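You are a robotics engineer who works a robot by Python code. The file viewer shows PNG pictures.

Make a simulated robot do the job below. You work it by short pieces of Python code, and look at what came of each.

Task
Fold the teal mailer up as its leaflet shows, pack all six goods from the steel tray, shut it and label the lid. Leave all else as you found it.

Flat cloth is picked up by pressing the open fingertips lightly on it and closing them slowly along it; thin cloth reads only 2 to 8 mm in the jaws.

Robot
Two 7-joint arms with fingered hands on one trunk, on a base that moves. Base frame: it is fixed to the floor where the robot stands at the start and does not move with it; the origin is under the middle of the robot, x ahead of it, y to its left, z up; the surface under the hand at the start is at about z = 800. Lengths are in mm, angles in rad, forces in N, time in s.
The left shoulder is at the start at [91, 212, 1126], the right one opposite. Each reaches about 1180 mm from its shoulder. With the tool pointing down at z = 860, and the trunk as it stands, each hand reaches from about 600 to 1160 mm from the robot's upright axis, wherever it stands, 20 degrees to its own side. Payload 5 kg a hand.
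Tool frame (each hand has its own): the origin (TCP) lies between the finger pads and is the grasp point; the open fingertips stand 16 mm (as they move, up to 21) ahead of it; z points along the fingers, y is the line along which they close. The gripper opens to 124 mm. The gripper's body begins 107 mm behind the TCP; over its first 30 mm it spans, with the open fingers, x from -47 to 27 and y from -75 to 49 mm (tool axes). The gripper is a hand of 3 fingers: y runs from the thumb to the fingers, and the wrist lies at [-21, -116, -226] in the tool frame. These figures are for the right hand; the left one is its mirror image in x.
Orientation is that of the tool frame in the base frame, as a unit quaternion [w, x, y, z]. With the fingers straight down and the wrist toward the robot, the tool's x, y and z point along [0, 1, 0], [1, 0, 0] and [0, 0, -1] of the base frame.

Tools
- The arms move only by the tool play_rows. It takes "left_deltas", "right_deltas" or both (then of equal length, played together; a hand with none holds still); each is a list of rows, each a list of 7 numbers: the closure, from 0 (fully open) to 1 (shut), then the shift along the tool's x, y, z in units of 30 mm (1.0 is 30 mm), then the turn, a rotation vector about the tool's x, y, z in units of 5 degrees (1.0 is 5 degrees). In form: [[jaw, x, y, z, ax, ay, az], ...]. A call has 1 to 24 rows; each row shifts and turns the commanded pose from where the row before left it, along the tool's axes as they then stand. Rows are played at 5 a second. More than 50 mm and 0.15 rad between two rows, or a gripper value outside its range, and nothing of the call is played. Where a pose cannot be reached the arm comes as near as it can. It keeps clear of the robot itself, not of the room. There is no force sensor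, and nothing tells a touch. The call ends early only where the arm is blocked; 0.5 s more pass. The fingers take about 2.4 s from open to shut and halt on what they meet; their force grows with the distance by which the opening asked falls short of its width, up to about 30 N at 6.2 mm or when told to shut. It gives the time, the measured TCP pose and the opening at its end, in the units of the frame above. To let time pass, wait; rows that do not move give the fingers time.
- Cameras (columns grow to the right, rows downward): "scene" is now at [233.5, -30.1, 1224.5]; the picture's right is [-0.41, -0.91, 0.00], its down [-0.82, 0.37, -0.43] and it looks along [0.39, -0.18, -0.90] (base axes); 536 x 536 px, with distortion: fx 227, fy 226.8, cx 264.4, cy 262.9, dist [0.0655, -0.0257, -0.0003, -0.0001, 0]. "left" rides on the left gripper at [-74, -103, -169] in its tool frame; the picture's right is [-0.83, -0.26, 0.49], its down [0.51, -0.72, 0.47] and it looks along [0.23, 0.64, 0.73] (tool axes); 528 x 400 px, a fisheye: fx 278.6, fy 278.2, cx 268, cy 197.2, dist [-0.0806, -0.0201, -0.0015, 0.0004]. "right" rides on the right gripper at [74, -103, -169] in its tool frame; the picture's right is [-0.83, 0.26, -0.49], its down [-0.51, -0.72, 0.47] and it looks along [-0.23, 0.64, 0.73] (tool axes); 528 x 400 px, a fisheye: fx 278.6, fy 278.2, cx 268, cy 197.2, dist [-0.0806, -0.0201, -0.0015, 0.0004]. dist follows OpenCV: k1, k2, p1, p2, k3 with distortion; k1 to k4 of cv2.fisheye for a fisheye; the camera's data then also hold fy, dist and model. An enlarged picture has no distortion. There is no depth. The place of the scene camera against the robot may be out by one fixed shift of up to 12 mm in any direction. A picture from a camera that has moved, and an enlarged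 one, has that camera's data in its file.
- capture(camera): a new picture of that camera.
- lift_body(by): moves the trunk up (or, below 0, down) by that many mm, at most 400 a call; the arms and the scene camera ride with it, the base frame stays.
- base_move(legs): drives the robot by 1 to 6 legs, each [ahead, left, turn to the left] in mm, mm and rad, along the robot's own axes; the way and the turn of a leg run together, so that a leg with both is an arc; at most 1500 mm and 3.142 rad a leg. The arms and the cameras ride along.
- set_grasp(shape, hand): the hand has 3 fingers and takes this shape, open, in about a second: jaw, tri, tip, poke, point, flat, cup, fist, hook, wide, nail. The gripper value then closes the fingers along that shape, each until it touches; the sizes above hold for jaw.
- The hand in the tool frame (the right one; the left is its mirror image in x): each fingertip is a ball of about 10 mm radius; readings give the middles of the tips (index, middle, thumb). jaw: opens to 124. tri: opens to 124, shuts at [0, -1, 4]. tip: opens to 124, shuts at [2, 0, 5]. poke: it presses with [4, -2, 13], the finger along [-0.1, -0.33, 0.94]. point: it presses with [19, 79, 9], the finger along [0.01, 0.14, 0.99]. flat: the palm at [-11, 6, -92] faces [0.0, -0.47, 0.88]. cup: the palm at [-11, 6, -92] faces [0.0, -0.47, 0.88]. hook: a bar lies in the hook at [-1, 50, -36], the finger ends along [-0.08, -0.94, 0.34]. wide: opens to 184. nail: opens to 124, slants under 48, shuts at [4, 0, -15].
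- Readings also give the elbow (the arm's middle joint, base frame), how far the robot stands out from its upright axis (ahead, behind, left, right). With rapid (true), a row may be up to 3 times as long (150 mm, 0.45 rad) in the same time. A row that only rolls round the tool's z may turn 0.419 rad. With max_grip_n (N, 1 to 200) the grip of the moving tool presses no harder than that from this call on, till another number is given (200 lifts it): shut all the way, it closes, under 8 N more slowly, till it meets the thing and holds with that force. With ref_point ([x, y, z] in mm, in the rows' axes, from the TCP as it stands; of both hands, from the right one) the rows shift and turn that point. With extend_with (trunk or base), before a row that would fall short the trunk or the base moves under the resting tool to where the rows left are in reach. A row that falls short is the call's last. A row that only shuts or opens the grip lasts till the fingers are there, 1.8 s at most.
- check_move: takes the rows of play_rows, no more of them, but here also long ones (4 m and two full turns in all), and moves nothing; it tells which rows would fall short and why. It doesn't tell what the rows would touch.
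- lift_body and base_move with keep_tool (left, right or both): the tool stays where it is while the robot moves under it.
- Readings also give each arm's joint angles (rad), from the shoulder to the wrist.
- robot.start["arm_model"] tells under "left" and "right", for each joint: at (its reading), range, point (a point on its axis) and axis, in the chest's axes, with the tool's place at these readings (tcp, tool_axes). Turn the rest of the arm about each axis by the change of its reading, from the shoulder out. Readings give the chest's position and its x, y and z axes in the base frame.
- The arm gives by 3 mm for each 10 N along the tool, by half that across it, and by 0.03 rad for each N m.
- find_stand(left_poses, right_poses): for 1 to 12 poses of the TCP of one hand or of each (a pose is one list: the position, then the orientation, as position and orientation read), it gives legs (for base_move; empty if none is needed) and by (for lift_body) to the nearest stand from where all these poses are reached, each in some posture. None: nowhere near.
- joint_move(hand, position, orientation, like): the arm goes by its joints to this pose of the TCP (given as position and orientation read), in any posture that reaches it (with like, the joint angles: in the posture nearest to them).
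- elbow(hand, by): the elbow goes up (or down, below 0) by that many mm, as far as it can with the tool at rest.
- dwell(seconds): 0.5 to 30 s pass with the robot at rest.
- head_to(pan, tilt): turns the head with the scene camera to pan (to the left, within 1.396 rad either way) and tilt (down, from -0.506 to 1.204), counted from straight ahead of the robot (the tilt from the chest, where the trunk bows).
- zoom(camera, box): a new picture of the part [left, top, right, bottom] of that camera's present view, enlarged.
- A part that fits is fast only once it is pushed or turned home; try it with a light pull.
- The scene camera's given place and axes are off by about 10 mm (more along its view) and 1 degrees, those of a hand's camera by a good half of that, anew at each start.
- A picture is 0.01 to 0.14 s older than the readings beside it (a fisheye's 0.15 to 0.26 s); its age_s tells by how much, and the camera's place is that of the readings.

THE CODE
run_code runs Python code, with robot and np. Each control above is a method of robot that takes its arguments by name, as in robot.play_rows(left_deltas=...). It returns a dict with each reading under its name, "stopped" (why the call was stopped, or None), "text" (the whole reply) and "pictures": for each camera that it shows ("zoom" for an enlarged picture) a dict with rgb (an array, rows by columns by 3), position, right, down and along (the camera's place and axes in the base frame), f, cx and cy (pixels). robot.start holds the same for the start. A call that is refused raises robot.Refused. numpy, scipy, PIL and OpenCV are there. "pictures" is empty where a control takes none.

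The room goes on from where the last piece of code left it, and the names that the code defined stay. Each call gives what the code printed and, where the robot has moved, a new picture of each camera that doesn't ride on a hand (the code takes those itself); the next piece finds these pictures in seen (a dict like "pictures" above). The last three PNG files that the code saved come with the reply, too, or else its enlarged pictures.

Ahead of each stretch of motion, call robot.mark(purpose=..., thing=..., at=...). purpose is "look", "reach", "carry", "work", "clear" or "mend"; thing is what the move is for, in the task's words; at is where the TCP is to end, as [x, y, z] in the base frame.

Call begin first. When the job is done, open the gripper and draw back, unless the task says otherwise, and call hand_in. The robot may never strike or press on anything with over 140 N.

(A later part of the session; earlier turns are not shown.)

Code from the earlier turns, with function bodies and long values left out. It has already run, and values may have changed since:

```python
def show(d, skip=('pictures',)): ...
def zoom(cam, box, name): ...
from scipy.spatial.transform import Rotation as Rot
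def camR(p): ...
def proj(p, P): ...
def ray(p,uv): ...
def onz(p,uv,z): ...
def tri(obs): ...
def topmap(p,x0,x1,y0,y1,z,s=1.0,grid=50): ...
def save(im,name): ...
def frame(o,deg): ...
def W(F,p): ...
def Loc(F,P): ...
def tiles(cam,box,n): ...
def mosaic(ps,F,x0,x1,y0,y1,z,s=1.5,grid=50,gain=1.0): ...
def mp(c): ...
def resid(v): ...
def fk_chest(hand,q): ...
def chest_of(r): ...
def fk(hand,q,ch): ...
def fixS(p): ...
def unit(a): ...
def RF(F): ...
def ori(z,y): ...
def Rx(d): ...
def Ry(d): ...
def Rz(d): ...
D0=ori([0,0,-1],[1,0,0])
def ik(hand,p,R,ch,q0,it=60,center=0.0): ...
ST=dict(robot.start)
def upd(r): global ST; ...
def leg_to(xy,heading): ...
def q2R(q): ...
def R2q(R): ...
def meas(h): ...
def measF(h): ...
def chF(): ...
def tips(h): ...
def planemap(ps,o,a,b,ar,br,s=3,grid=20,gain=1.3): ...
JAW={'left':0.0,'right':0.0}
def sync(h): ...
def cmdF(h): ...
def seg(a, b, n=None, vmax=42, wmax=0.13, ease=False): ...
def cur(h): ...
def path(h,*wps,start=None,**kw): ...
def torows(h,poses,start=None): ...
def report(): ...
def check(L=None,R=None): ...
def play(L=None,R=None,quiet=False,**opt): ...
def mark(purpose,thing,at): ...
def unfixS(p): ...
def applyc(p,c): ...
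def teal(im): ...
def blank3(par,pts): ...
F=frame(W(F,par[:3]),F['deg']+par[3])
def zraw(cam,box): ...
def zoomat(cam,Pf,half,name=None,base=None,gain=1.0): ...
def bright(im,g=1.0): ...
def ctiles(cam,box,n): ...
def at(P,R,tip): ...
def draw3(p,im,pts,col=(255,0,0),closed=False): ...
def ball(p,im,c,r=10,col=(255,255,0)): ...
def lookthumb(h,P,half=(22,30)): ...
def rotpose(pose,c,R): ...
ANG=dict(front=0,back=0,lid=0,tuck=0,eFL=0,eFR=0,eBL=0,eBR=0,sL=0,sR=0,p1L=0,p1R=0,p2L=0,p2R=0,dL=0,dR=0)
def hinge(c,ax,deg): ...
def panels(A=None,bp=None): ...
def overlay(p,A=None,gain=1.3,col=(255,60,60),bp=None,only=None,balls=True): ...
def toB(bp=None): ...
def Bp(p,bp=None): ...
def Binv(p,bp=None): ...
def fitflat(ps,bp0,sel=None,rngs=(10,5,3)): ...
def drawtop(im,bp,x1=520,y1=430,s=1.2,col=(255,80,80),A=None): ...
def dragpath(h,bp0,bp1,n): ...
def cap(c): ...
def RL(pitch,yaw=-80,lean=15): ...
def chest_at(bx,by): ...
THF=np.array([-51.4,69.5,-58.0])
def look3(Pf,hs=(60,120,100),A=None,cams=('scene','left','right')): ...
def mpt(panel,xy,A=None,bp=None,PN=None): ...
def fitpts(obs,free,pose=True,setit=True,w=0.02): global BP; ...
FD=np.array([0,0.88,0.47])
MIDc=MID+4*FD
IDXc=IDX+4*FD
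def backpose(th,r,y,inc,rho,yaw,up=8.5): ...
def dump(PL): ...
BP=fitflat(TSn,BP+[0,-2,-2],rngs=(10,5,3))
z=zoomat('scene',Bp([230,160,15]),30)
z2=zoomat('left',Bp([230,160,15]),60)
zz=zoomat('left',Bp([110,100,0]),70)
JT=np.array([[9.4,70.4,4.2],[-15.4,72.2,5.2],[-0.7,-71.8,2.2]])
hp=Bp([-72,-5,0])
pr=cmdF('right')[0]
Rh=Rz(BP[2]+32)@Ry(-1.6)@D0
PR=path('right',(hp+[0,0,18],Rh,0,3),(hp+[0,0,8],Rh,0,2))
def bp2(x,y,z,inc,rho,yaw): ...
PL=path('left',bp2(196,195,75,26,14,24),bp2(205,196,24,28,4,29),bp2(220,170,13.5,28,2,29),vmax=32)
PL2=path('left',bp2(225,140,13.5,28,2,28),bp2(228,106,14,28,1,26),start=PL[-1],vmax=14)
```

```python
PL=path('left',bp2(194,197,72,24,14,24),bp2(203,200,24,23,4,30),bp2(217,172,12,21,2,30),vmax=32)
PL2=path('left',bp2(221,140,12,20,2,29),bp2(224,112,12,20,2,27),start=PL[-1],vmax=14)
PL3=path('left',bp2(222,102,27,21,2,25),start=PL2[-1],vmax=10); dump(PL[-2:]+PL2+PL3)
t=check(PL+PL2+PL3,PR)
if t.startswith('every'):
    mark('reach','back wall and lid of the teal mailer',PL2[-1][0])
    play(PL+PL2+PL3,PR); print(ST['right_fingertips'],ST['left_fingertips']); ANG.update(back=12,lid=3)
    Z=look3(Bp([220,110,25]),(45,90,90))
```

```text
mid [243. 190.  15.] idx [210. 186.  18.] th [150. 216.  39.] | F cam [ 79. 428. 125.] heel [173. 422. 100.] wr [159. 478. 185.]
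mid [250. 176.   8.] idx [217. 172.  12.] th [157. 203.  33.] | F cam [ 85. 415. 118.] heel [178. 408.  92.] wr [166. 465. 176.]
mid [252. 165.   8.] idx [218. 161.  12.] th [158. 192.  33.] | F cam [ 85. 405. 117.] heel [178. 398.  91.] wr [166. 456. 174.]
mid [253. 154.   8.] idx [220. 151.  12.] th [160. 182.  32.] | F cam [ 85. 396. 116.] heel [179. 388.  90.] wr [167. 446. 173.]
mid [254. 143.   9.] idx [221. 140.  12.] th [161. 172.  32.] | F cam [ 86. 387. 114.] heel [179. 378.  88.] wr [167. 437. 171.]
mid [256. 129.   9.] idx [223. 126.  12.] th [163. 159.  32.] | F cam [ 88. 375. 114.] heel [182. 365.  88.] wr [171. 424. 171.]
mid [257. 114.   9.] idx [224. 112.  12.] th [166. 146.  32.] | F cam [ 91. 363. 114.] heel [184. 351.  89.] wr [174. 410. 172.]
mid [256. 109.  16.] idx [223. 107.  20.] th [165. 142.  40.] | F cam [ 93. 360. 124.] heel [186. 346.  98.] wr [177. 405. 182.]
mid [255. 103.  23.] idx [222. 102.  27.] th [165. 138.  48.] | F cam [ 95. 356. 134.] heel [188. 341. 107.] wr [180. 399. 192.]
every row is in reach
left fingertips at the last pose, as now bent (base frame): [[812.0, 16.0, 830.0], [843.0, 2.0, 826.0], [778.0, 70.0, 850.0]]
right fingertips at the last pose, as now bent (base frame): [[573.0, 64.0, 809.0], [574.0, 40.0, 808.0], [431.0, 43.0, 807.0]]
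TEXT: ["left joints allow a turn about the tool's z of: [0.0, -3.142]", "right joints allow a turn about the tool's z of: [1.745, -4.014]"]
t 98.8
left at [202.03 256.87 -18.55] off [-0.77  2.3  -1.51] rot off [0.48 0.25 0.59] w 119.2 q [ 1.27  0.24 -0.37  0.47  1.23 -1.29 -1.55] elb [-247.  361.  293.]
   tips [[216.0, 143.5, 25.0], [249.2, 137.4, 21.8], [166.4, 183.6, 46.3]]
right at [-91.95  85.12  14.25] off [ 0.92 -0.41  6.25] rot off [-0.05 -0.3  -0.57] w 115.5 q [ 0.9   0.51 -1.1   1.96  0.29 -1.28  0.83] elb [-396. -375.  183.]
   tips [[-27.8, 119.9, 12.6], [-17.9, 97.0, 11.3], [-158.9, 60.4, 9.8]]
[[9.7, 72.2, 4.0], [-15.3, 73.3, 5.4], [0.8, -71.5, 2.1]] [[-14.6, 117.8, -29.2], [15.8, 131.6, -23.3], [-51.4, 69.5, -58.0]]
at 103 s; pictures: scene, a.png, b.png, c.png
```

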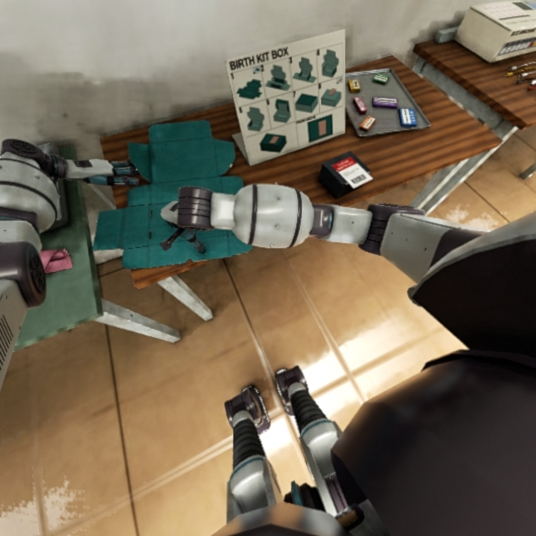

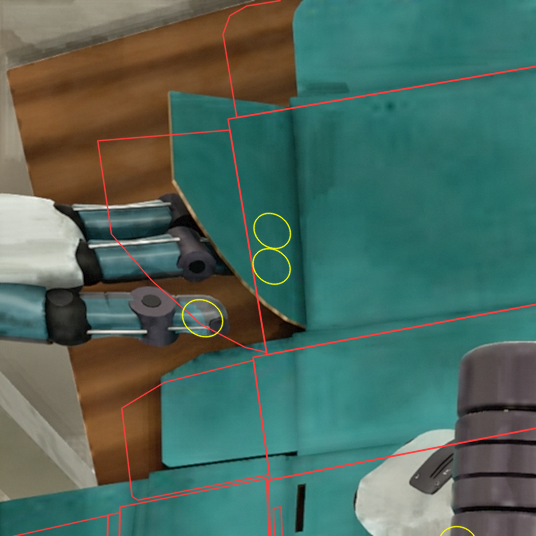

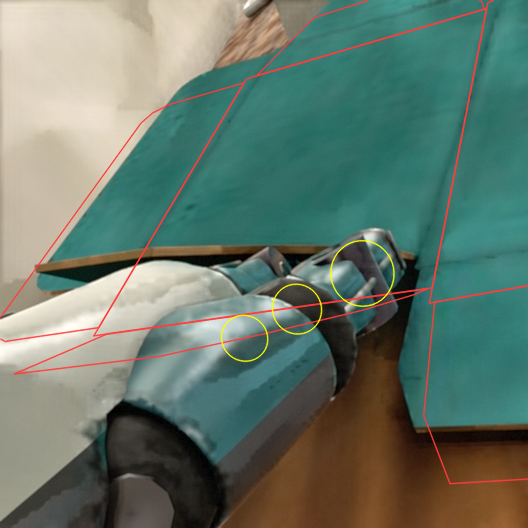

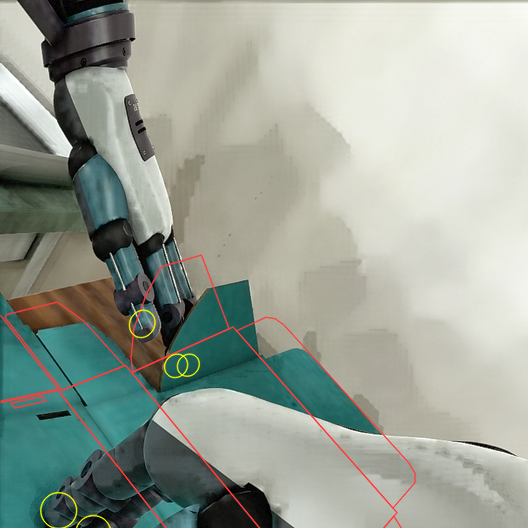

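```python
z,z2,z3=Z
fitpts([(z,'dL',(289,187.8),(170,92)),(z,'dL',(229,187.8),(174,180)),(z,'lid',(319.6,117),(291,98)),(z,'lid',(161.5,117),(304,330)),(z,'eBL',(144.5,202),(162,372)),(z,'eBL',(85.5,201),(163,465)),(z,'base',(82,125),(296,454)),(z,'base',(60,121.6),(302,485)),(z,'base',(26.5,121.6),(300,531)),
 (z3,'dL',(289,187.8),(248,281)),(z3,'dL',(229,187.8),(211,289)),(z3,'lid',(161.5,117),(164,390)),(z3,'base',(60,121.6),(70,413)),(z3,'base',(26.5,121.6),(38,417)),(z3,'lid',(319.6,117),(259,358)),
 (z2,'dL',(289,187.8),(37,268)),(z2,'lid',(161.5,117),(415,258)),(z2,'eBL',(144.5,202),(416,428))],['dL','back','lid'])
print(Binv(tips('left')),Binv(tips('right')))
TSn=ctiles('scene',[55,95,275,290],80)
im=mosaic(TSn,F,-330,520,-330,430,0,1.2,50,1.5); drawtop(im,BP); save(im,'a.png')
save(overlay(z),'b.png'); zz=zoomat('right',Bp([220,110,25]),35); save(overlay(zz),'c.png')
```

```text
pose [-20.38  67.34 -15.72] {'dL': 47.4, 'back': 12.8, 'lid': 0.1} res [0.3 1.7 1.8 1.4 0.8 1.6 1.8 1.1 0.1 1.3 0.8 5.9 2.2 1.4 1.4 3.9 2.  4.7]
[[206.89 137.33  24.96]
 [240.49 140.5   21.77]
 [148.35 162.53  46.28]] [[ -21.42   48.58   12.57]
 [  -5.61   29.18   11.27]
 [-131.52  -44.17    9.83]]
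at 111 s; pictures: a.png, b.png, c.png
```

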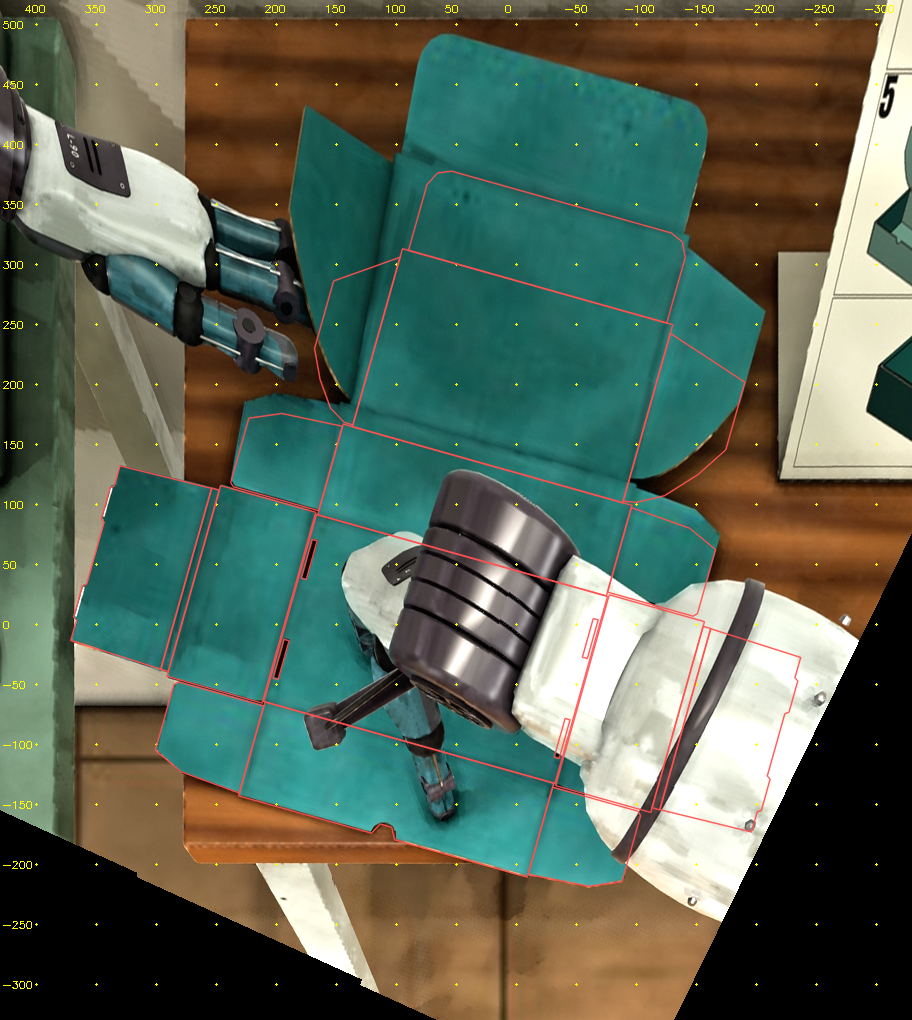

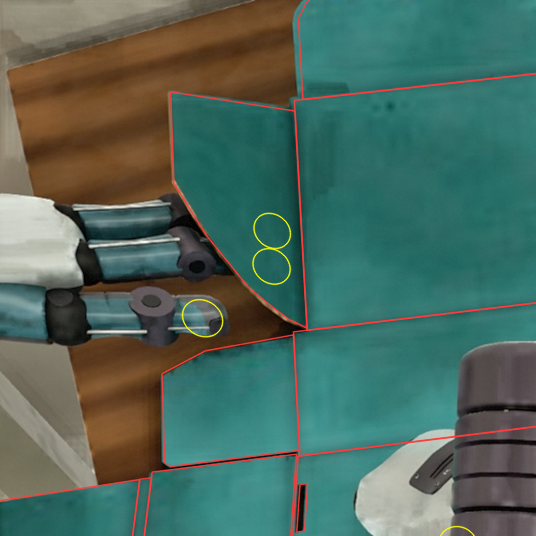

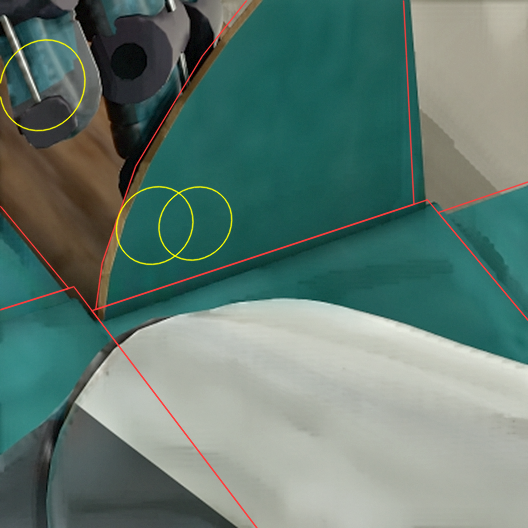

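```python
def rot_about(pose,c,ax,deg):
    R=Rot.from_rotvec(unit(ax)*np.radians(deg)).as_matrix(); return (c+R@(pose[0]-c),R@pose[1],pose[2])
def Bv(v): return Rz(BP[2])@np.array(v,float)
HB=Bp([81,0,0]); AB=Bv([0,-1,0])
def arcpose(p0,th0,th,dyaw,droll=0):
    p=rot_about(p0,HB,AB,th-th0); c=p[0]+p[1]@IDXc; t=np.radians(th)
    p=rot_about(p,c,Bv([-np.sin(t),0,np.cos(t)]),dyaw)
    return rot_about(p,c,AB,droll)
pA=cur('left')
PL=[arcpose(pA,12.8,th,dy) for th,dy in ((15,-1),(18,-4),(21.5,-9),(25,-14),(28.5,-19),(32,-24))]
dump(PL); t=check(PL)
```

```text
mid [241. 134.  29.] idx [207. 131.  32.] th [147. 162.  51.] | F cam [ 94. 359. 133.] heel [187. 343. 110.] wr [178. 401. 193.]
mid [239. 133.  38.] idx [206. 131.  38.] th [146. 165.  55.] | F cam [ 98. 365. 133.] heel [191. 344. 115.] wr [180. 404. 198.]
mid [237. 130.  47.] idx [203. 131.  46.] th [145. 169.  60.] | F cam [109. 374. 136.] heel [201. 345. 124.] wr [189. 405. 207.]
mid [233. 127.  57.] idx [200. 131.  53.] th [145. 173.  65.] | F cam [119. 381. 141.] heel [209. 345. 135.] wr [196. 404. 218.]
mid [229. 124.  66.] idx [196. 131.  61.] th [144. 177.  71.] | F cam [128. 386. 148.] heel [216. 344. 147.] wr [202. 402. 230.]
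mid [224. 122.  74.] idx [193. 131.  67.] th [143. 180.  77.] | F cam [137. 391. 156.] heel [221. 341. 160.] wr [206. 398. 244.]
every row is in reach
left fingertips at the last pose, as now bent (base frame): [[800.0, 25.0, 870.0], [822.0, 0.0, 877.0], [784.0, 89.0, 878.0]]
at 113 s; pictures: scene
```

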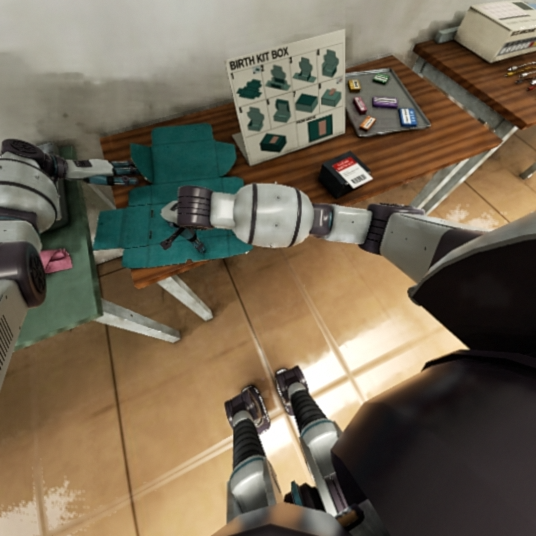

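```python
mark('work','fold the back wall of the teal mailer up',PL[-1][0])
play(PL); ANG.update(back=29,lid=3,dL=55)
Z=look3(Bp([190,110,65]),(45,90,60))
```

```text
TEXT: ["left joints allow a turn about the tool's z of: [0.0, -2.443]"]
t 115.5
left at [247.36 256.55  35.35] off [ 0.11  1.94 -2.01] rot off [ 0.53 -0.38  0.63] w 0.3 q [ 1.37  0.23 -0.37  0.39  1.25 -1.34 -2.1 ] elb [-225.  351.  332.]
   tips [[199.9, 146.0, 66.4], [231.7, 129.1, 71.7], [166.8, 202.9, 73.7]]
right at [-92.16  85.48  15.95] off [ 0.71 -0.05  7.95] rot off [ 0.05 -0.6  -0.41] w 114.0 q [ 0.9   0.51 -1.1   1.96  0.28 -1.28  0.83] elb [-396. -375.  183.]
   tips [[-28.1, 120.4, 14.7], [-18.7, 96.5, 13.7], [-158.1, 61.1, 11.4]]
at 119 s; pictures: scene, a.png, b.png, c.png
```

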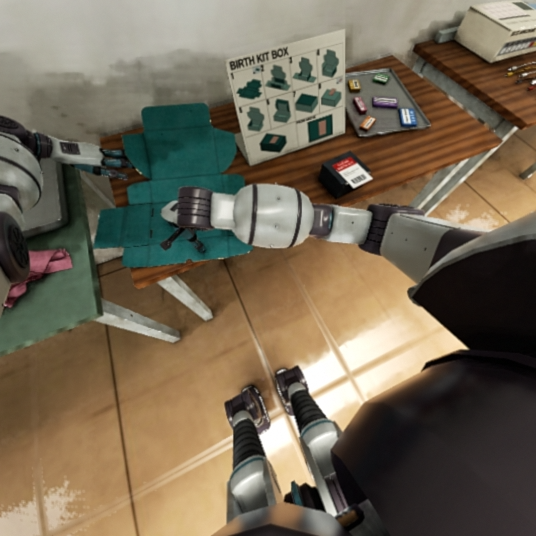

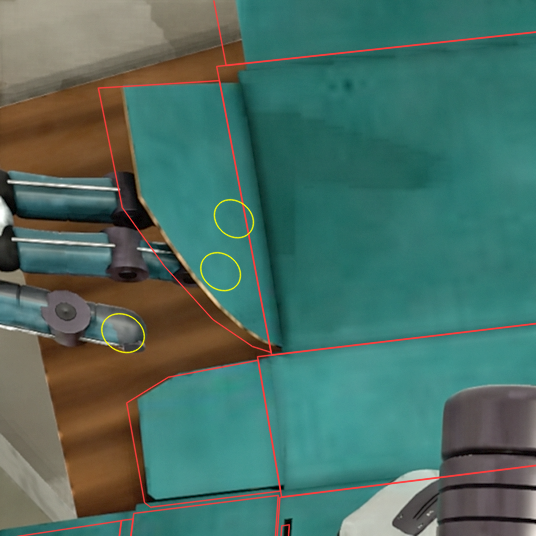

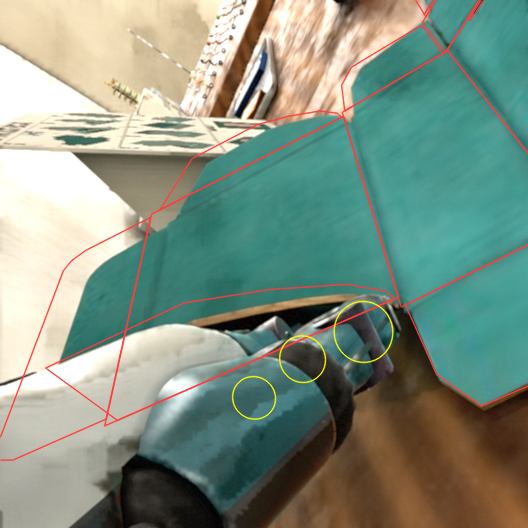

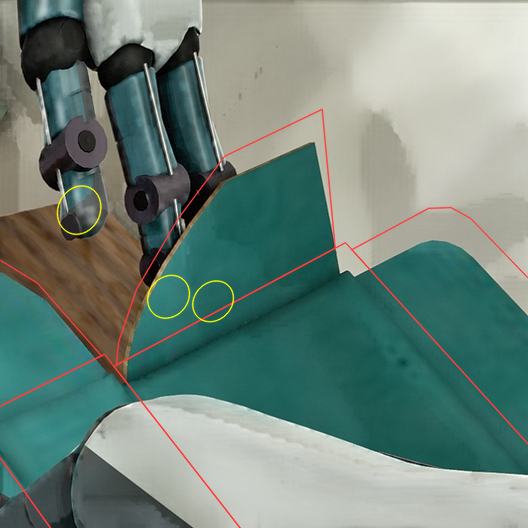

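```python
z,z2,z3=Z
fitpts([(z,'dL',(289,187.8),(125,87)),(z,'dL',(229,187.8),(140,193)),(z,'lid',(319.6,117),(240,70)),(z,'lid',(161.5,117),(281,350)),(z,'eBL',(144.5,202),(138,398)),(z,'eBL',(85.5,201),(150,497)),(z,'base',(82,125),(283,487)),(z,'base',(60,121.6),(288,520)),
 (z3,'dL',(289,187.8),(314,143)),(z3,'dL',(229,187.8),(227,180)),(z3,'lid',(161.5,117),(128,383)),(z3,'lid',(319.6,117),(348,271)),
 (z2,'lid',(161.5,117),(402,305)),(z2,'lid',(161.5,-117),(345,117)),(z2,'eBL',(144.5,202),(481,405)),(z2,'base',(82,-125),(448,50))],['dL','back','lid'])
def local(panel,P):
    T=panels()[panel][1]; return (np.asarray(P)-T[:3,3])@T[:3,:3]
p,R=measF('left')
for n,t in (('idx',IDXc),('mid',MIDc),('th',THF)): print(n,'lid',local('lid',p+R@t),'flap',local('dL',p+R@t))
print('finger dir in lid',panels()['lid'][1][:3,:3].T@R@FD, 'tool x', panels()['lid'][1][:3,:3].T@R[:,0])
save(overlay(cap('scene')),'a.png')
```

```text
pose [-19.65  66.13 -17.  ] {'dL': 53.9, 'back': 26.2, 'lid': 2.3} res [2.1 3.8 1.  0.8 1.2 1.3 2.2 1.  2.5 1.  5.4 4.2 3.3 0.8 4.8 1.4]
idx lid [206.82 137.46   7.8 ] flap [206.82 135.35 -11.95]
mid lid [238.14 129.33  -1.39] flap [238.14 123.14 -10.78]
th lid [166.67 185.31  40.62] flap [166.67 190.05 -31.32]
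finger dir in lid [ 0.08 -0.88 -0.46] tool x [ 0.99  0.14 -0.09]
at 121 s; pictures: a.png
```

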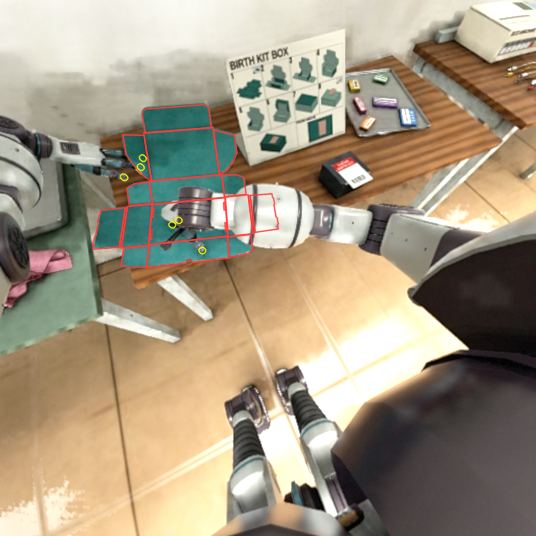

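```python
HB=Bp([81,0,0]); AB=Bv([0,-1,0])
pA=cur('left')
PL=[arcpose(pA,27,th,dy,dr) for th,dy,dr in ((31,-1,0),(37,-2,0),(44,-3,0),(51,-4,-1),(58,-5,-2),(65,-6,-3),(72,-6,-5))]
dump(PL); t=check(PL)
if t.startswith('every'):
    mark('work','fold the back wall of the teal mailer up',PL[-1][0])
    play(PL); ANG.update(back=68,lid=5,dL=58)
    Z=look3(Bp([120,110,120]),(55,110,90))
```

```text
mid [215. 127.  84.] idx [184. 136.  75.] th [133. 185.  81.] | F cam [130. 394. 156.] heel [213. 344. 166.] wr [193. 402. 248.]
mid [205. 127.  97.] idx [175. 136.  85.] th [125. 186.  87.] | F cam [118. 399. 154.] heel [199. 348. 174.] wr [171. 408. 252.]
mid [192. 126. 111.] idx [164. 136.  96.] th [115. 187.  92.] | F cam [104. 405. 150.] heel [180. 353. 180.] wr [144. 416. 253.]
mid [178. 125. 124.] idx [152. 136. 105.] th [104. 187.  97.] | F cam [ 90. 410. 147.] heel [162. 358. 186.] wr [120. 423. 253.]
mid [162. 125. 134.] idx [138. 136. 113.] th [ 92. 188. 101.] | F cam [ 76. 415. 142.] heel [144. 364. 190.] wr [ 95. 430. 251.]
mid [146. 124. 142.] idx [124. 136. 119.] th [ 80. 189. 103.] | F cam [ 63. 421. 136.] heel [124. 369. 191.] wr [ 70. 436. 246.]
mid [129. 124. 148.] idx [109. 136. 124.] th [ 67. 189. 103.] | F cam [ 48. 425. 127.] heel [104. 375. 189.] wr [ 46. 444. 237.]
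every row is in reach
left fingertips at the last pose, as now bent (base frame): [[733.0, 68.0, 925.0], [743.0, 48.0, 951.0], [727.0, 132.0, 905.0]]
TEXT: ["left joints allow a turn about the tool's z of: [4.014, -2.443]"]
t 125.7
left at [190.99 272.8  121.85] off [-1.13  1.67  1.93] rot off [0.11 0.29 0.42] w 119.1 q [ 0.85  0.41 -0.15  1.29  1.48 -1.13 -2.35] elb [-392.  437.  171.]
   tips [[123.7, 170.1, 126.1], [138.6, 152.3, 150.2], [98.5, 227.9, 105.7]]
right at [-92.29  85.23  15.45] off [ 0.57 -0.3   7.45] rot off [-0.    0.06 -0.41] w 114.6 q [ 0.91  0.51 -1.1   1.96  0.29 -1.28  0.82] elb [-396. -370.  181.]
   tips [[-28.3, 120.2, 13.4], [-20.5, 96.0, 13.5], [-156.7, 60.3, 12.1]]
at 130 s; pictures: scene, a.png, b.png, c.png
```

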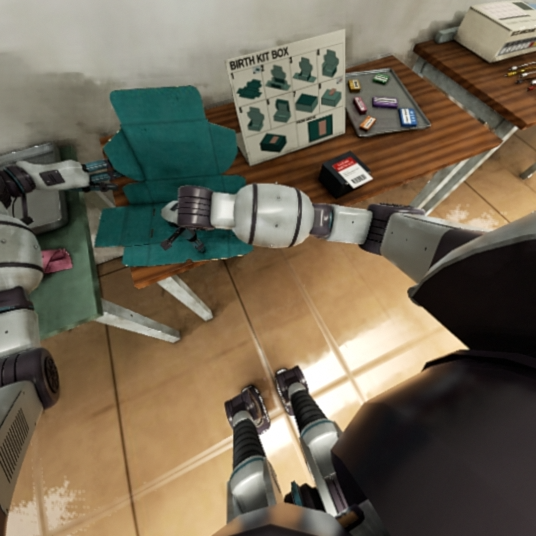

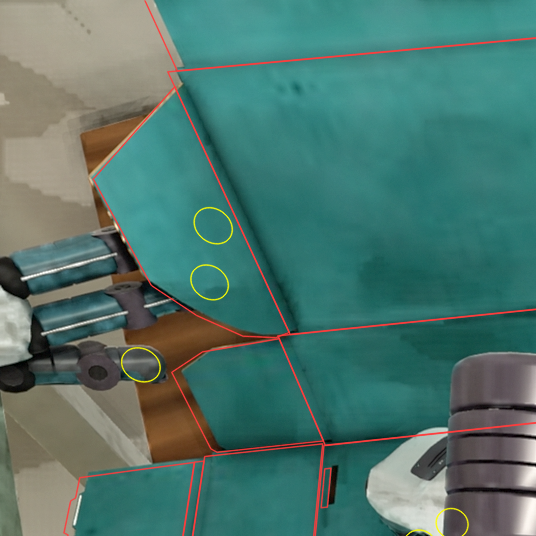

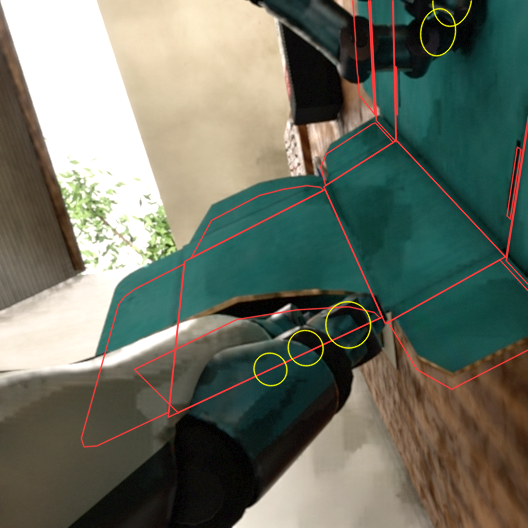

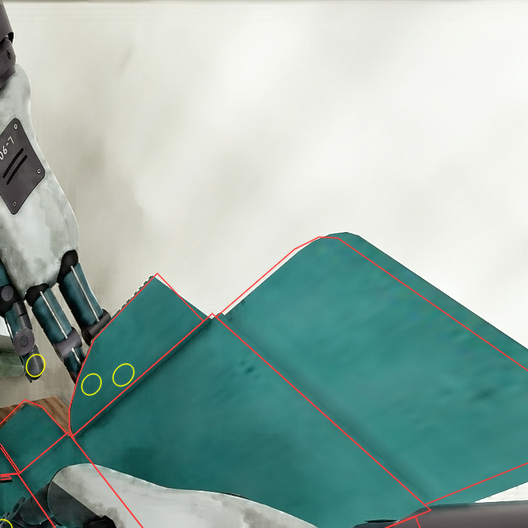

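```python
z,z2,z3=Z
fitpts([(z,'dL',(289,187.8),(91,178)),(z,'lid',(319.6,117),(176,71)),(z,'lid',(161.5,117),(296,333)),(z,'eBL',(144.5,202),(180,373)),(z,'eBL',(85.5,201),(217,451)),(z,'base',(82,125),(327,441)),(z,'base',(60,121.6),(335,466)),(z,'base',(26.5,121.6),(333,504)),
 (z3,'dL',(289,187.8),(153,275)),(z3,'lid',(161.5,117),(74,438)),(z3,'lid',(319.6,117),(214,317)),(z3,'lid',(319.6,-117),(430,510)),(z3,'eBL',(144.5,202),(27,402))],['dL','back','lid'])
HB=Bp([81,0,0]); AB=Bv([0,-1,0]); angA=dict(ANG)
pA=cur('left')
PL=[arcpose(pA,72,th,dy,dr) for th,dy,dr in ((64,0,3),(55,0,6),(46,0,9),(38,0,11))]
dump(PL); t=check(PL)
if t.startswith('every'):
    mark('work','fold the back wall of the teal mailer up',PL[-1][0])
    play(PL); ANG.update(back=48,lid=-3,dL=42)
    Z=look3(Bp([150,110,100]),(55,110,90))
```

```text
pose [-17.98  59.35 -15.82] {'dL': 50.3, 'back': 67.2, 'lid': 6.3} res [1.  1.6 1.  1.7 1.4 2.7 0.4 0.8 0.9 1.3 1.4 1.2 2. ]
mid [147. 128. 142.] idx [126. 140. 119.] th [ 83. 193. 102.] | F cam [ 65. 420. 135.] heel [126. 369. 190.] wr [ 72. 436. 245.]
mid [167. 128. 131.] idx [144. 140. 110.] th [ 99. 193.  98.] | F cam [ 85. 415. 141.] heel [151. 362. 189.] wr [103. 428. 251.]
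mid [186. 128. 117.] idx [160. 140.  99.] th [115. 193.  92.] | F cam [104. 409. 145.] heel [175. 355. 184.] wr [134. 419. 252.]
mid [201. 128. 102.] idx [173. 140.  87.] th [127. 193.  85.] | F cam [122. 404. 147.] heel [197. 349. 177.] wr [162. 411. 251.]
every row is in reach
left fingertips at the last pose, as now bent (base frame): [[788.0, 33.0, 889.0], [805.0, 9.0, 905.0], [777.0, 100.0, 886.0]]
TEXT: ["left joints allow a turn about the tool's z of: [1.396, -2.269]"]
t 133.5
left at [248.06 254.88  69.75] off [-1.9   0.14  0.11] rot off [ 0.14 -0.22  0.17] w 119.1 q [ 1.18  0.32 -0.33  0.8   1.35 -1.28 -2.2 ] elb [-283.  395.  262.]
   tips [[183.9, 150.3, 87.4], [206.8, 130.4, 104.9], [155.1, 210.4, 84.2]]
right at [-92.24  85.04  15.65] off [ 0.63 -0.49  7.65] rot off [-0.06  0.21 -0.16] w 114.0 q [ 0.91  0.51 -1.1   1.96  0.3  -1.28  0.82] elb [-392. -371.  180.]
   tips [[-28.4, 120.3, 13.4], [-19.4, 96.5, 13.0], [-156.8, 60.9, 12.4]]
at 137 s; pictures: scene, a.png, b.png, c.png
```

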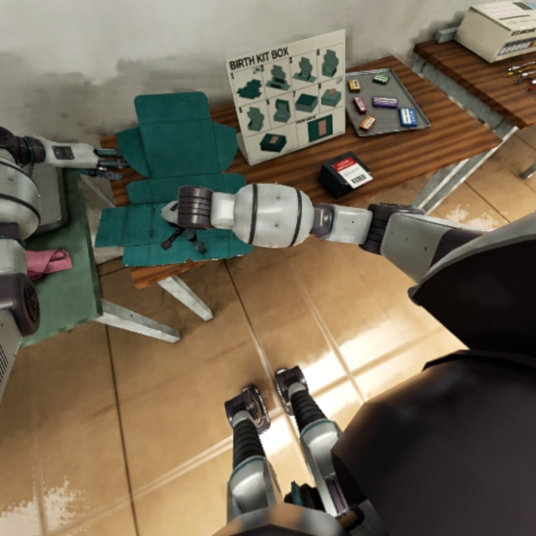

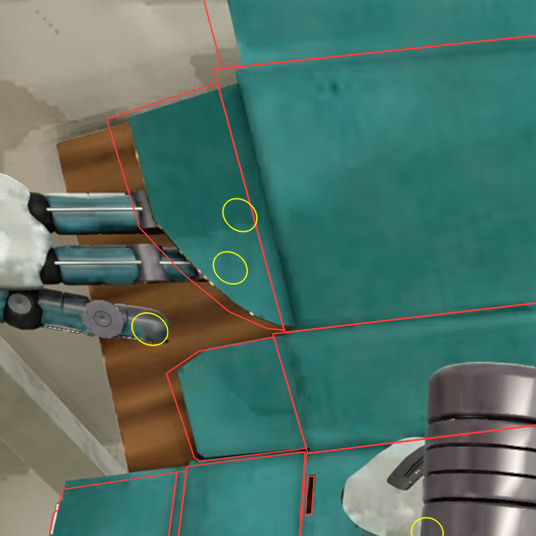

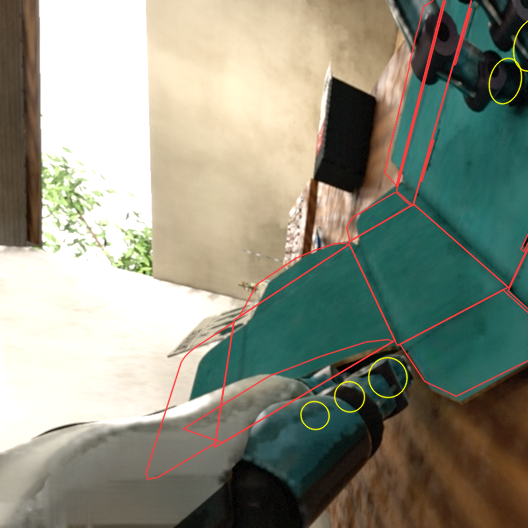

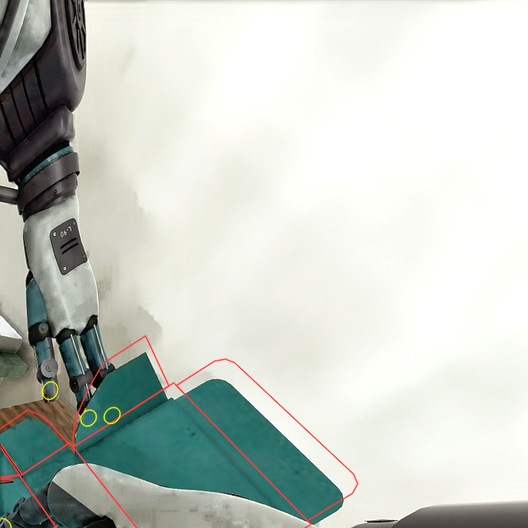

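```python
z,z2,z3=Z
z3=zoomat('right',Bp([170,110,100]),45); save(bright(z3['rgb']),'a.png')
fitpts([(z,'dL',(289,187.8),(129,117)),(z,'lid',(319.6,117),(236,70)),(z,'lid',(161.5,117),(290,330)),(z,'eBL',(144.5,202),(177,375)),(z,'eBL',(85.5,201),(199,457)),(z,'base',(82,125),(306,451)),(z,'base',(60,121.6),(312,477)),(z,'base',(26.5,121.6),(310,513)),
 (Z[2],'dL',(289,187.8),(143,353)),(Z[2],'lid',(161.5,117),(74,447)),(Z[2],'lid',(319.6,117),(168,399)),(Z[2],'tuck',(394.8,95),(219,379)),(Z[2],'tuck',(394.8,-95),(340,494))],['dL','back','lid','tuck'])
p,R=measF('left')
for n,t in (('idx',IDXc),('mid',MIDc),('th',THF)): print(n,'lid',local('lid',p+R@t),'flap',local('dL',p+R@t))
save(overlay(z3),'b.png')
```

```text
pose [-22.41  62.28 -18.1 ] {'dL': 37.5, 'back': 47.7, 'lid': -10.2, 'tuck': 4.8} res [1.5 4.7 1.2 4.6 0.6 2.4 0.7 2.2 2.1 2.5 0.5 9.2 5.8]
idx lid [206.44 144.58  -0.24] flap [206.44 138.74 -16.97]
mid lid [237.87 133.65  -5.11] flap [237.87 127.11 -14.18]
th lid [166.57 195.93  27.19] flap [166.57 196.19 -26.43]
at 140 s; pictures: a.png, b.png
```

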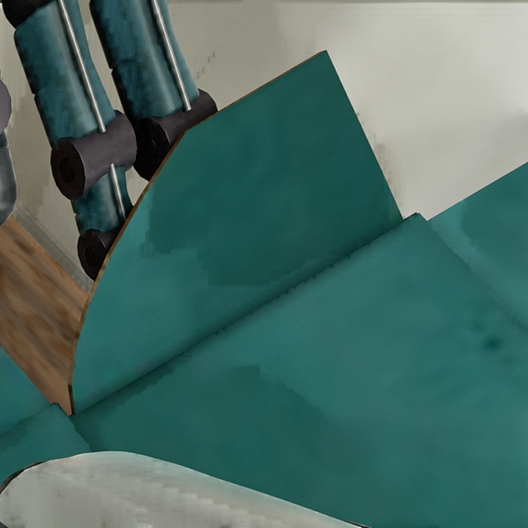

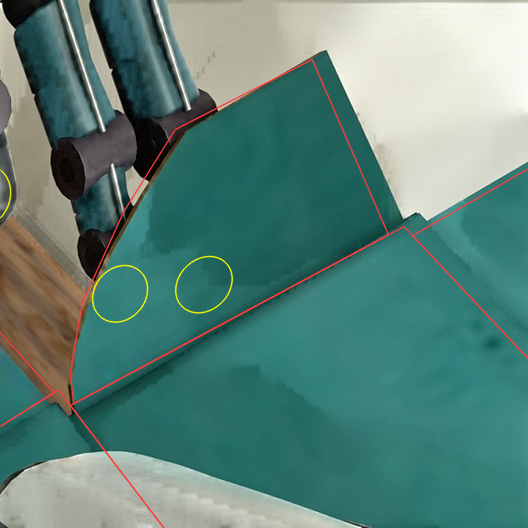

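```python
BP=np.array([-19.5,61,-16.8]); ANG.update(back=46,lid=-7,tuck=0)
def backpose(th,r,y,inc,rho,yaw):
    R=Rz(BP[2])@Ry(-rho)@Rz(-90+yaw)@Ry(inc-28)@D0
    t=np.radians(th); P=Bp([81+r*np.cos(t),y,r*np.sin(t)])
    return (at(P,R,IDXc),R,0)
p,R,_=cur('left'); c=Binv(p+R@IDXc); print(c,np.degrees(np.arctan2(c[2],c[0]-81)),np.hypot(c[2],c[0]-81))
wps=[backpose(35,130,135,18,25,10),backpose(33,131,115,13,24,12),backpose(35,131,100,11,25,11)]
for th in (43,52,61,70,79,88,97.5): wps.append(backpose(th,131,100,10,25+(th-35)*0.45,11-(th-35)*0.14))
PL=path('left',*wps,vmax=30); dump(PL); t=check(PL)
```

```text
[172.64 141.59  87.09] 43.543477220252186 126.42432701600121
mid [206. 128.  97.] idx [177. 139.  83.] th [129. 190.  81.] | F cam [127. 401. 140.] heel [205. 348. 164.] wr [177. 413. 239.]
mid [212. 128.  91.] idx [182. 137.  79.] th [133. 187.  78.] | F cam [133. 399. 131.] heel [213. 348. 150.] wr [191. 415. 225.]
mid [219. 127.  85.] idx [187. 135.  75.] th [138. 185.  74.] | F cam [139. 397. 122.] heel [222. 348. 135.] wr [206. 417. 209.]
mid [222. 108.  82.] idx [191. 115.  71.] th [141. 165.  66.] | F cam [138. 380.  98.] heel [221. 332. 113.] wr [208. 408. 180.]
mid [219.  92.  87.] idx [188. 100.  75.] th [140. 151.  67.] | F cam [139. 369.  93.] heel [220. 319. 110.] wr [208. 397. 176.]
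mid [206.  92. 103.] idx [177. 100.  89.] th [131. 152.  78.] | F cam [134. 374.  97.] heel [213. 322. 121.] wr [199. 402. 183.]
mid [190.  91. 119.] idx [162. 100. 103.] th [118. 153.  89.] | F cam [124. 379. 105.] heel [200. 326. 135.] wr [183. 407. 196.]
mid [172.  90. 132.] idx [145. 100. 115.] th [103. 154.  98.] | F cam [113. 385. 112.] heel [185. 331. 148.] wr [165. 413. 206.]
mid [151.  90. 142.] idx [126. 100. 123.] th [ 86. 155. 105.] | F cam [100. 391. 116.] heel [169. 336. 157.] wr [146. 418. 214.]
mid [130.  89. 149.] idx [106. 100. 129.] th [ 68. 156. 108.] | F cam [ 86. 397. 118.] heel [151. 341. 164.] wr [126. 424. 218.]
mid [108.  88. 153.] idx [ 86. 100. 131.] th [ 50. 157. 109.] | F cam [ 71. 403. 117.] heel [132. 347. 168.] wr [104. 431. 220.]
mid [ 84.  87. 153.] idx [ 64. 100. 130.] th [ 31. 158. 106.] | F cam [ 56. 409. 114.] heel [111. 352. 170.] wr [ 81. 437. 219.]
left hand would fall short: row 3, 4 (row 3: the arm is stretched; short by 6.0 mm and 0.035 rad; another posture of the arm reaches the last pose; with extend_with the robot looks for a place from which the rows are in reach)
left fingertips at the last pose, as now bent (base frame): [[675.0, 58.0, 931.0], [685.0, 37.0, 955.0], [679.0, 121.0, 908.0]]
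at 142 s; pictures: scene
```

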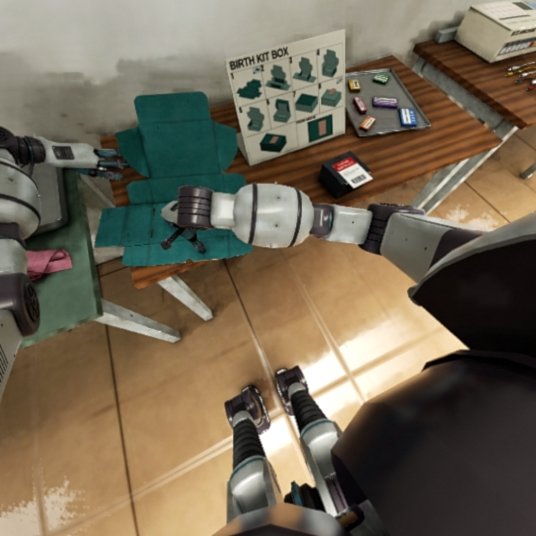

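```python
wps=[backpose(35,135,135,19,27,17),backpose(33,138,115,15,26,19),backpose(35,138,100,13,27,18)]
for th in (43,52,61,70,79,88,97.5): wps.append(backpose(th,137-(th-35)*0.08,100,11,27+(th-35)*0.42,17-(th-35)*0.24))
PL=path('left',*wps,vmax=30); t=check(PL)
if t.startswith('every'):
    mark('work','fold the back wall of the teal mailer up',PL[-1][0])
    play(PL); ANG.update(back=100,lid=6,dL=38)
    Z=look3(Bp([50,60,150]),(75,130,150))
```

```text
every row is in reach
left fingertips at the last pose, as now bent (base frame): [[675.0, 58.0, 932.0], [684.0, 37.0, 957.0], [678.0, 122.0, 910.0]]
TEXT: ["left joints allow a turn about the tool's z of: [1.396, -2.618]"]
t 147.7
left at [156.5  227.74 104.05] off [-0.22  1.39  1.37] rot off [ 0.14 -0.41 -0.02] w 0.0 q [ 0.92  0.35 -0.15  1.15  1.57 -1.41 -2.35] elb [-366.  416.  181.]
   tips [[69.6, 143.5, 131.0], [85.6, 125.7, 155.2], [55.1, 204.8, 108.8]]
right at [-92.01  85.31  15.55] off [ 0.86 -0.22  7.55] rot off [ 0.1  -0.25 -0.09] w 112.6 q [ 0.91  0.51 -1.1   1.96  0.29 -1.28  0.82] elb [-395. -373.  182.]
   tips [[-28.2, 120.7, 13.9], [-19.8, 97.8, 12.7], [-158.1, 59.8, 11.7]]
at 152 s; pictures: scene, a.png, b.png, c.png
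```

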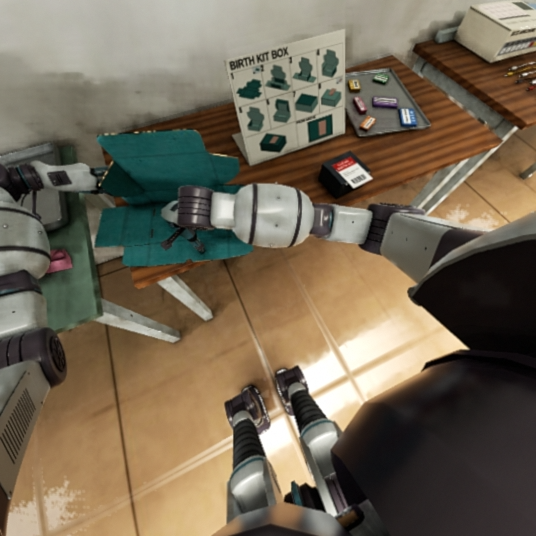

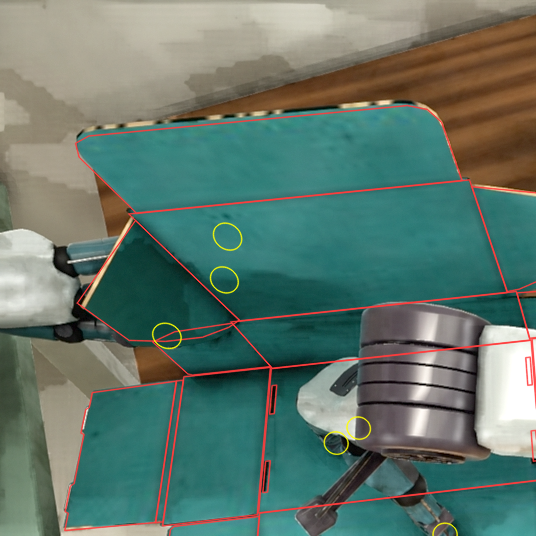

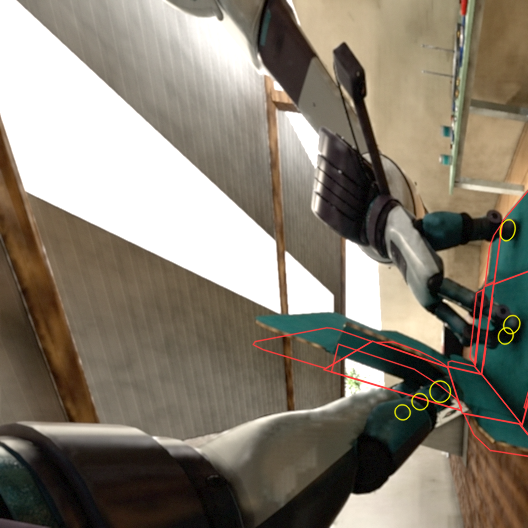

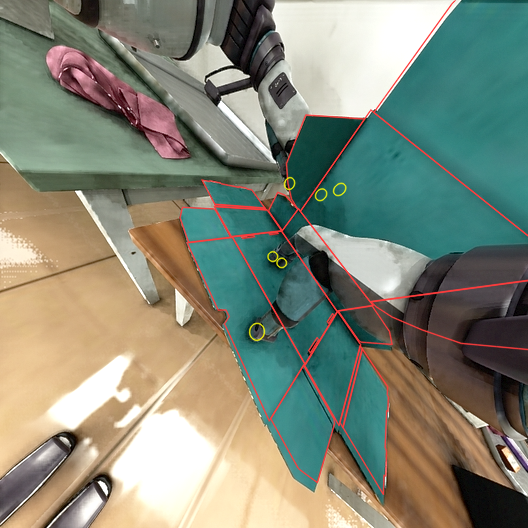

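```python
def flappose(delta,w,s,back=87,lid=0,pitch=42,side='L',out=0):
    sg=1 if side=='L' else -1
    T=panels(dict(back=back,lid=lid,**{'d'+side:delta}))['d'+side][1]
    P=(T@np.array([161.5+s,sg*(117+w),-1.1,1]))[:3]
    u=T[:3,1]*sg; sdir=T[:3,0]; n=T[:3,2]
    zt=-u*np.cos(np.radians(pitch))-sdir*np.sin(np.radians(pitch))
    R=ori(zt,-n)
    return (P-zt*out,R)
pp,Rp=flappose(38,50,98,out=85)
PL=path('left',backpose(86,132,102,11,50,4),backpose(76,134,125,14,46,8),backpose(76,145,205,22,42,12),(pp+[0,60,0],Rot.from_matrix(np.stack([Rp,backpose(76,145,205,22,42,12)[1]])).mean([3,1]).as_matrix(),0),vmax=40)
dump(PL); print(pp); t=check(PL)
```

```text
mid [112.  90. 154.] idx [ 90. 102. 132.] th [ 54. 159. 109.] | F cam [ 72. 403. 117.] heel [132. 348. 170.] wr [102. 431. 221.]
mid [138. 116. 151.] idx [113. 125. 130.] th [ 71. 178. 110.] | F cam [ 77. 415. 120.] heel [145. 365. 167.] wr [112. 446. 221.]
mid [140. 143. 154.] idx [114. 151. 134.] th [ 69. 202. 116.] | F cam [ 72. 438. 132.] heel [144. 390. 176.] wr [109. 467. 233.]
mid [142. 171. 156.] idx [115. 178. 137.] th [ 67. 227. 122.] | F cam [ 68. 460. 144.] heel [143. 415. 185.] wr [106. 489. 245.]
mid [144. 199. 159.] idx [116. 205. 141.] th [ 65. 252. 127.] | F cam [ 64. 481. 156.] heel [143. 439. 194.] wr [103. 509. 256.]
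mid [149. 201. 177.] idx [120. 204. 160.] th [ 65. 245. 145.] | F cam [ 47. 471. 165.] heel [132. 438. 200.] wr [ 90. 509. 261.]
mid [154. 205. 193.] idx [124. 204. 178.] th [ 65. 239. 163.] | F cam [ 31. 461. 176.] heel [120. 437. 206.] wr [ 77. 509. 265.]
mid [158. 211. 209.] idx [128. 206. 195.] th [ 65. 235. 180.] | F cam [ 16. 450. 187.] heel [109. 435. 212.] wr [ 64. 507. 270.]
mid [162. 218. 222.] idx [132. 210. 211.] th [ 66. 233. 197.] | F cam [  2. 439. 200.] heel [ 97. 434. 219.] wr [ 50. 506. 275.]
mid [165. 227. 235.] idx [135. 215. 225.] th [ 68. 231. 214.] | F cam [-11. 428. 214.] heel [ 85. 432. 226.] wr [ 37. 503. 281.]
mid [168. 237. 245.] idx [138. 222. 238.] th [ 69. 232. 229.] | F cam [-23. 417. 228.] heel [ 73. 429. 233.] wr [ 23. 500. 287.]
mid [169. 248. 254.] idx [141. 230. 250.] th [ 71. 233. 244.] | F cam [-34. 407. 244.] heel [ 62. 426. 240.] wr [  9. 497. 294.]
mid [169. 259. 261.] idx [142. 239. 260.] th [ 72. 236. 258.] | F cam [-43. 396. 260.] heel [ 50. 423. 248.] wr [ -4. 492. 301.]
mid [168. 271. 267.] idx [143. 249. 269.] th [ 73. 240. 270.] | F cam [-51. 386. 276.] heel [ 38. 420. 256.] wr [-18. 488. 308.]
mid [165. 283. 271.] idx [142. 259. 276.] th [ 73. 245. 282.] | F cam [-57. 377. 293.] heel [ 27. 416. 265.] wr [-31. 483. 316.]
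mid [161. 295. 274.] idx [140. 270. 282.] th [ 73. 251. 292.] | F cam [-63. 369. 310.] heel [ 16. 412. 273.] wr [-44. 478. 325.]
mid [154. 307. 275.] idx [137. 281. 286.] th [ 72. 257. 302.] | F cam [-67. 361. 328.] heel [  5. 408. 283.] wr [-56. 472. 334.]
mid [147. 318. 275.] idx [132. 292. 289.] th [ 70. 264. 310.] | F cam [-70. 355. 345.] heel [ -6. 404. 292.] wr [-69. 466. 344.]
mid [138. 328. 273.] idx [125. 302. 290.] th [ 67. 272. 316.] | F cam [-72. 349. 363.] heel [-16. 400. 302.] wr [-80. 460. 354.]
mid [127. 338. 271.] idx [117. 312. 291.] th [ 63. 280. 322.] | F cam [-73. 345. 380.] heel [-26. 396. 312.] wr [-91. 454. 365.]
mid [114. 346. 267.] idx [108. 321. 290.] th [ 58. 287. 326.] | F cam [-74. 342. 396.] heel [-36. 392. 322.] wr [-102.  448.  376.]
[ 63.84 251.91 238.65]
every row is in reach
left fingertips at the last pose, as now bent (base frame): [[828.0, 216.0, 1093.0], [846.0, 234.0, 1070.0], [772.0, 215.0, 1127.0]]
at 154 s; pictures: scene
```

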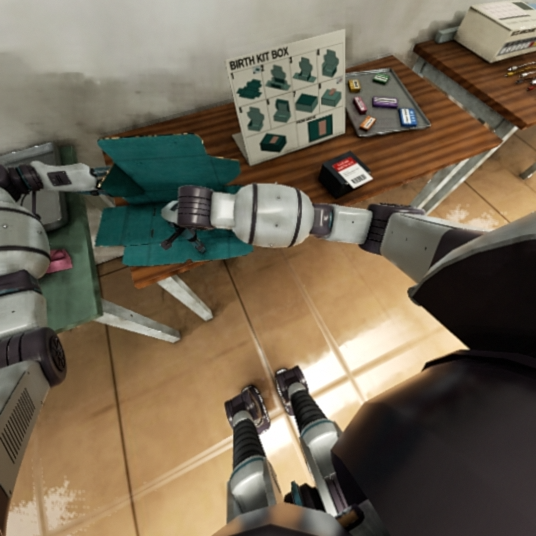

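```python
PL=path('left',backpose(86,132,102,11,50,4),backpose(76,134,125,14,46,8),backpose(76,145,205,22,42,12),vmax=40)
PL+=path('left',(pp+[0,25,0],Rp,0),start=PL[-1],wmax=0.145)
print(len(PL),min(Binv(p+R@t)[1] for p,R,j in PL[5:] for t in (IDXc,MIDc,THF)))
t=check(PL)
if t.startswith('every'):
    mark('reach','left flap of the lid',pp)
    play(PL,quiet=True); r=upd(robot.set_grasp(shape='jaw',hand='left')); JAW['left']=0; report()
    ANG.update(back=87,lid=0,dL=38)
    Z=look3(Bp([80,60,150]),(75,150,150))
```

```text
22 199.8077158122575
every row is in reach
left fingertips at the last pose, as now bent (base frame): [[824.0, 210.0, 1068.0], [835.0, 228.0, 1041.0], [778.0, 202.0, 1115.0]]
TEXT: ["left joints allow a turn about the tool's z of: [3.665, -0.873]"]
left at [ 62.64 277.15 239.25] off [-1.2   0.24  0.59] rot off [ 0.09 -0.3   0.18] w 118.8 q [ 0.67  0.24  0.14  1.92  0.61 -1.42  0.74] elb [-453.  375.  109.]
   tips [[132.1, 295.9, 239.3], [131.3, 311.8, 222.5], [7.9, 243.8, 246.0]]
right at [-92.59  84.83  15.65] off [ 0.27 -0.7   7.65] rot off [-0.06 -0.04 -0.16] w 111.7 q [ 0.91  0.51 -1.1   1.96  0.29 -1.28  0.82] elb [-397. -371.  183.]
   tips [[-28.7, 120.1, 13.7], [-20.0, 95.9, 12.7], [-158.5, 60.7, 13.3]]
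at 167 s; pictures: scene, a.png, b.png, c.png
```

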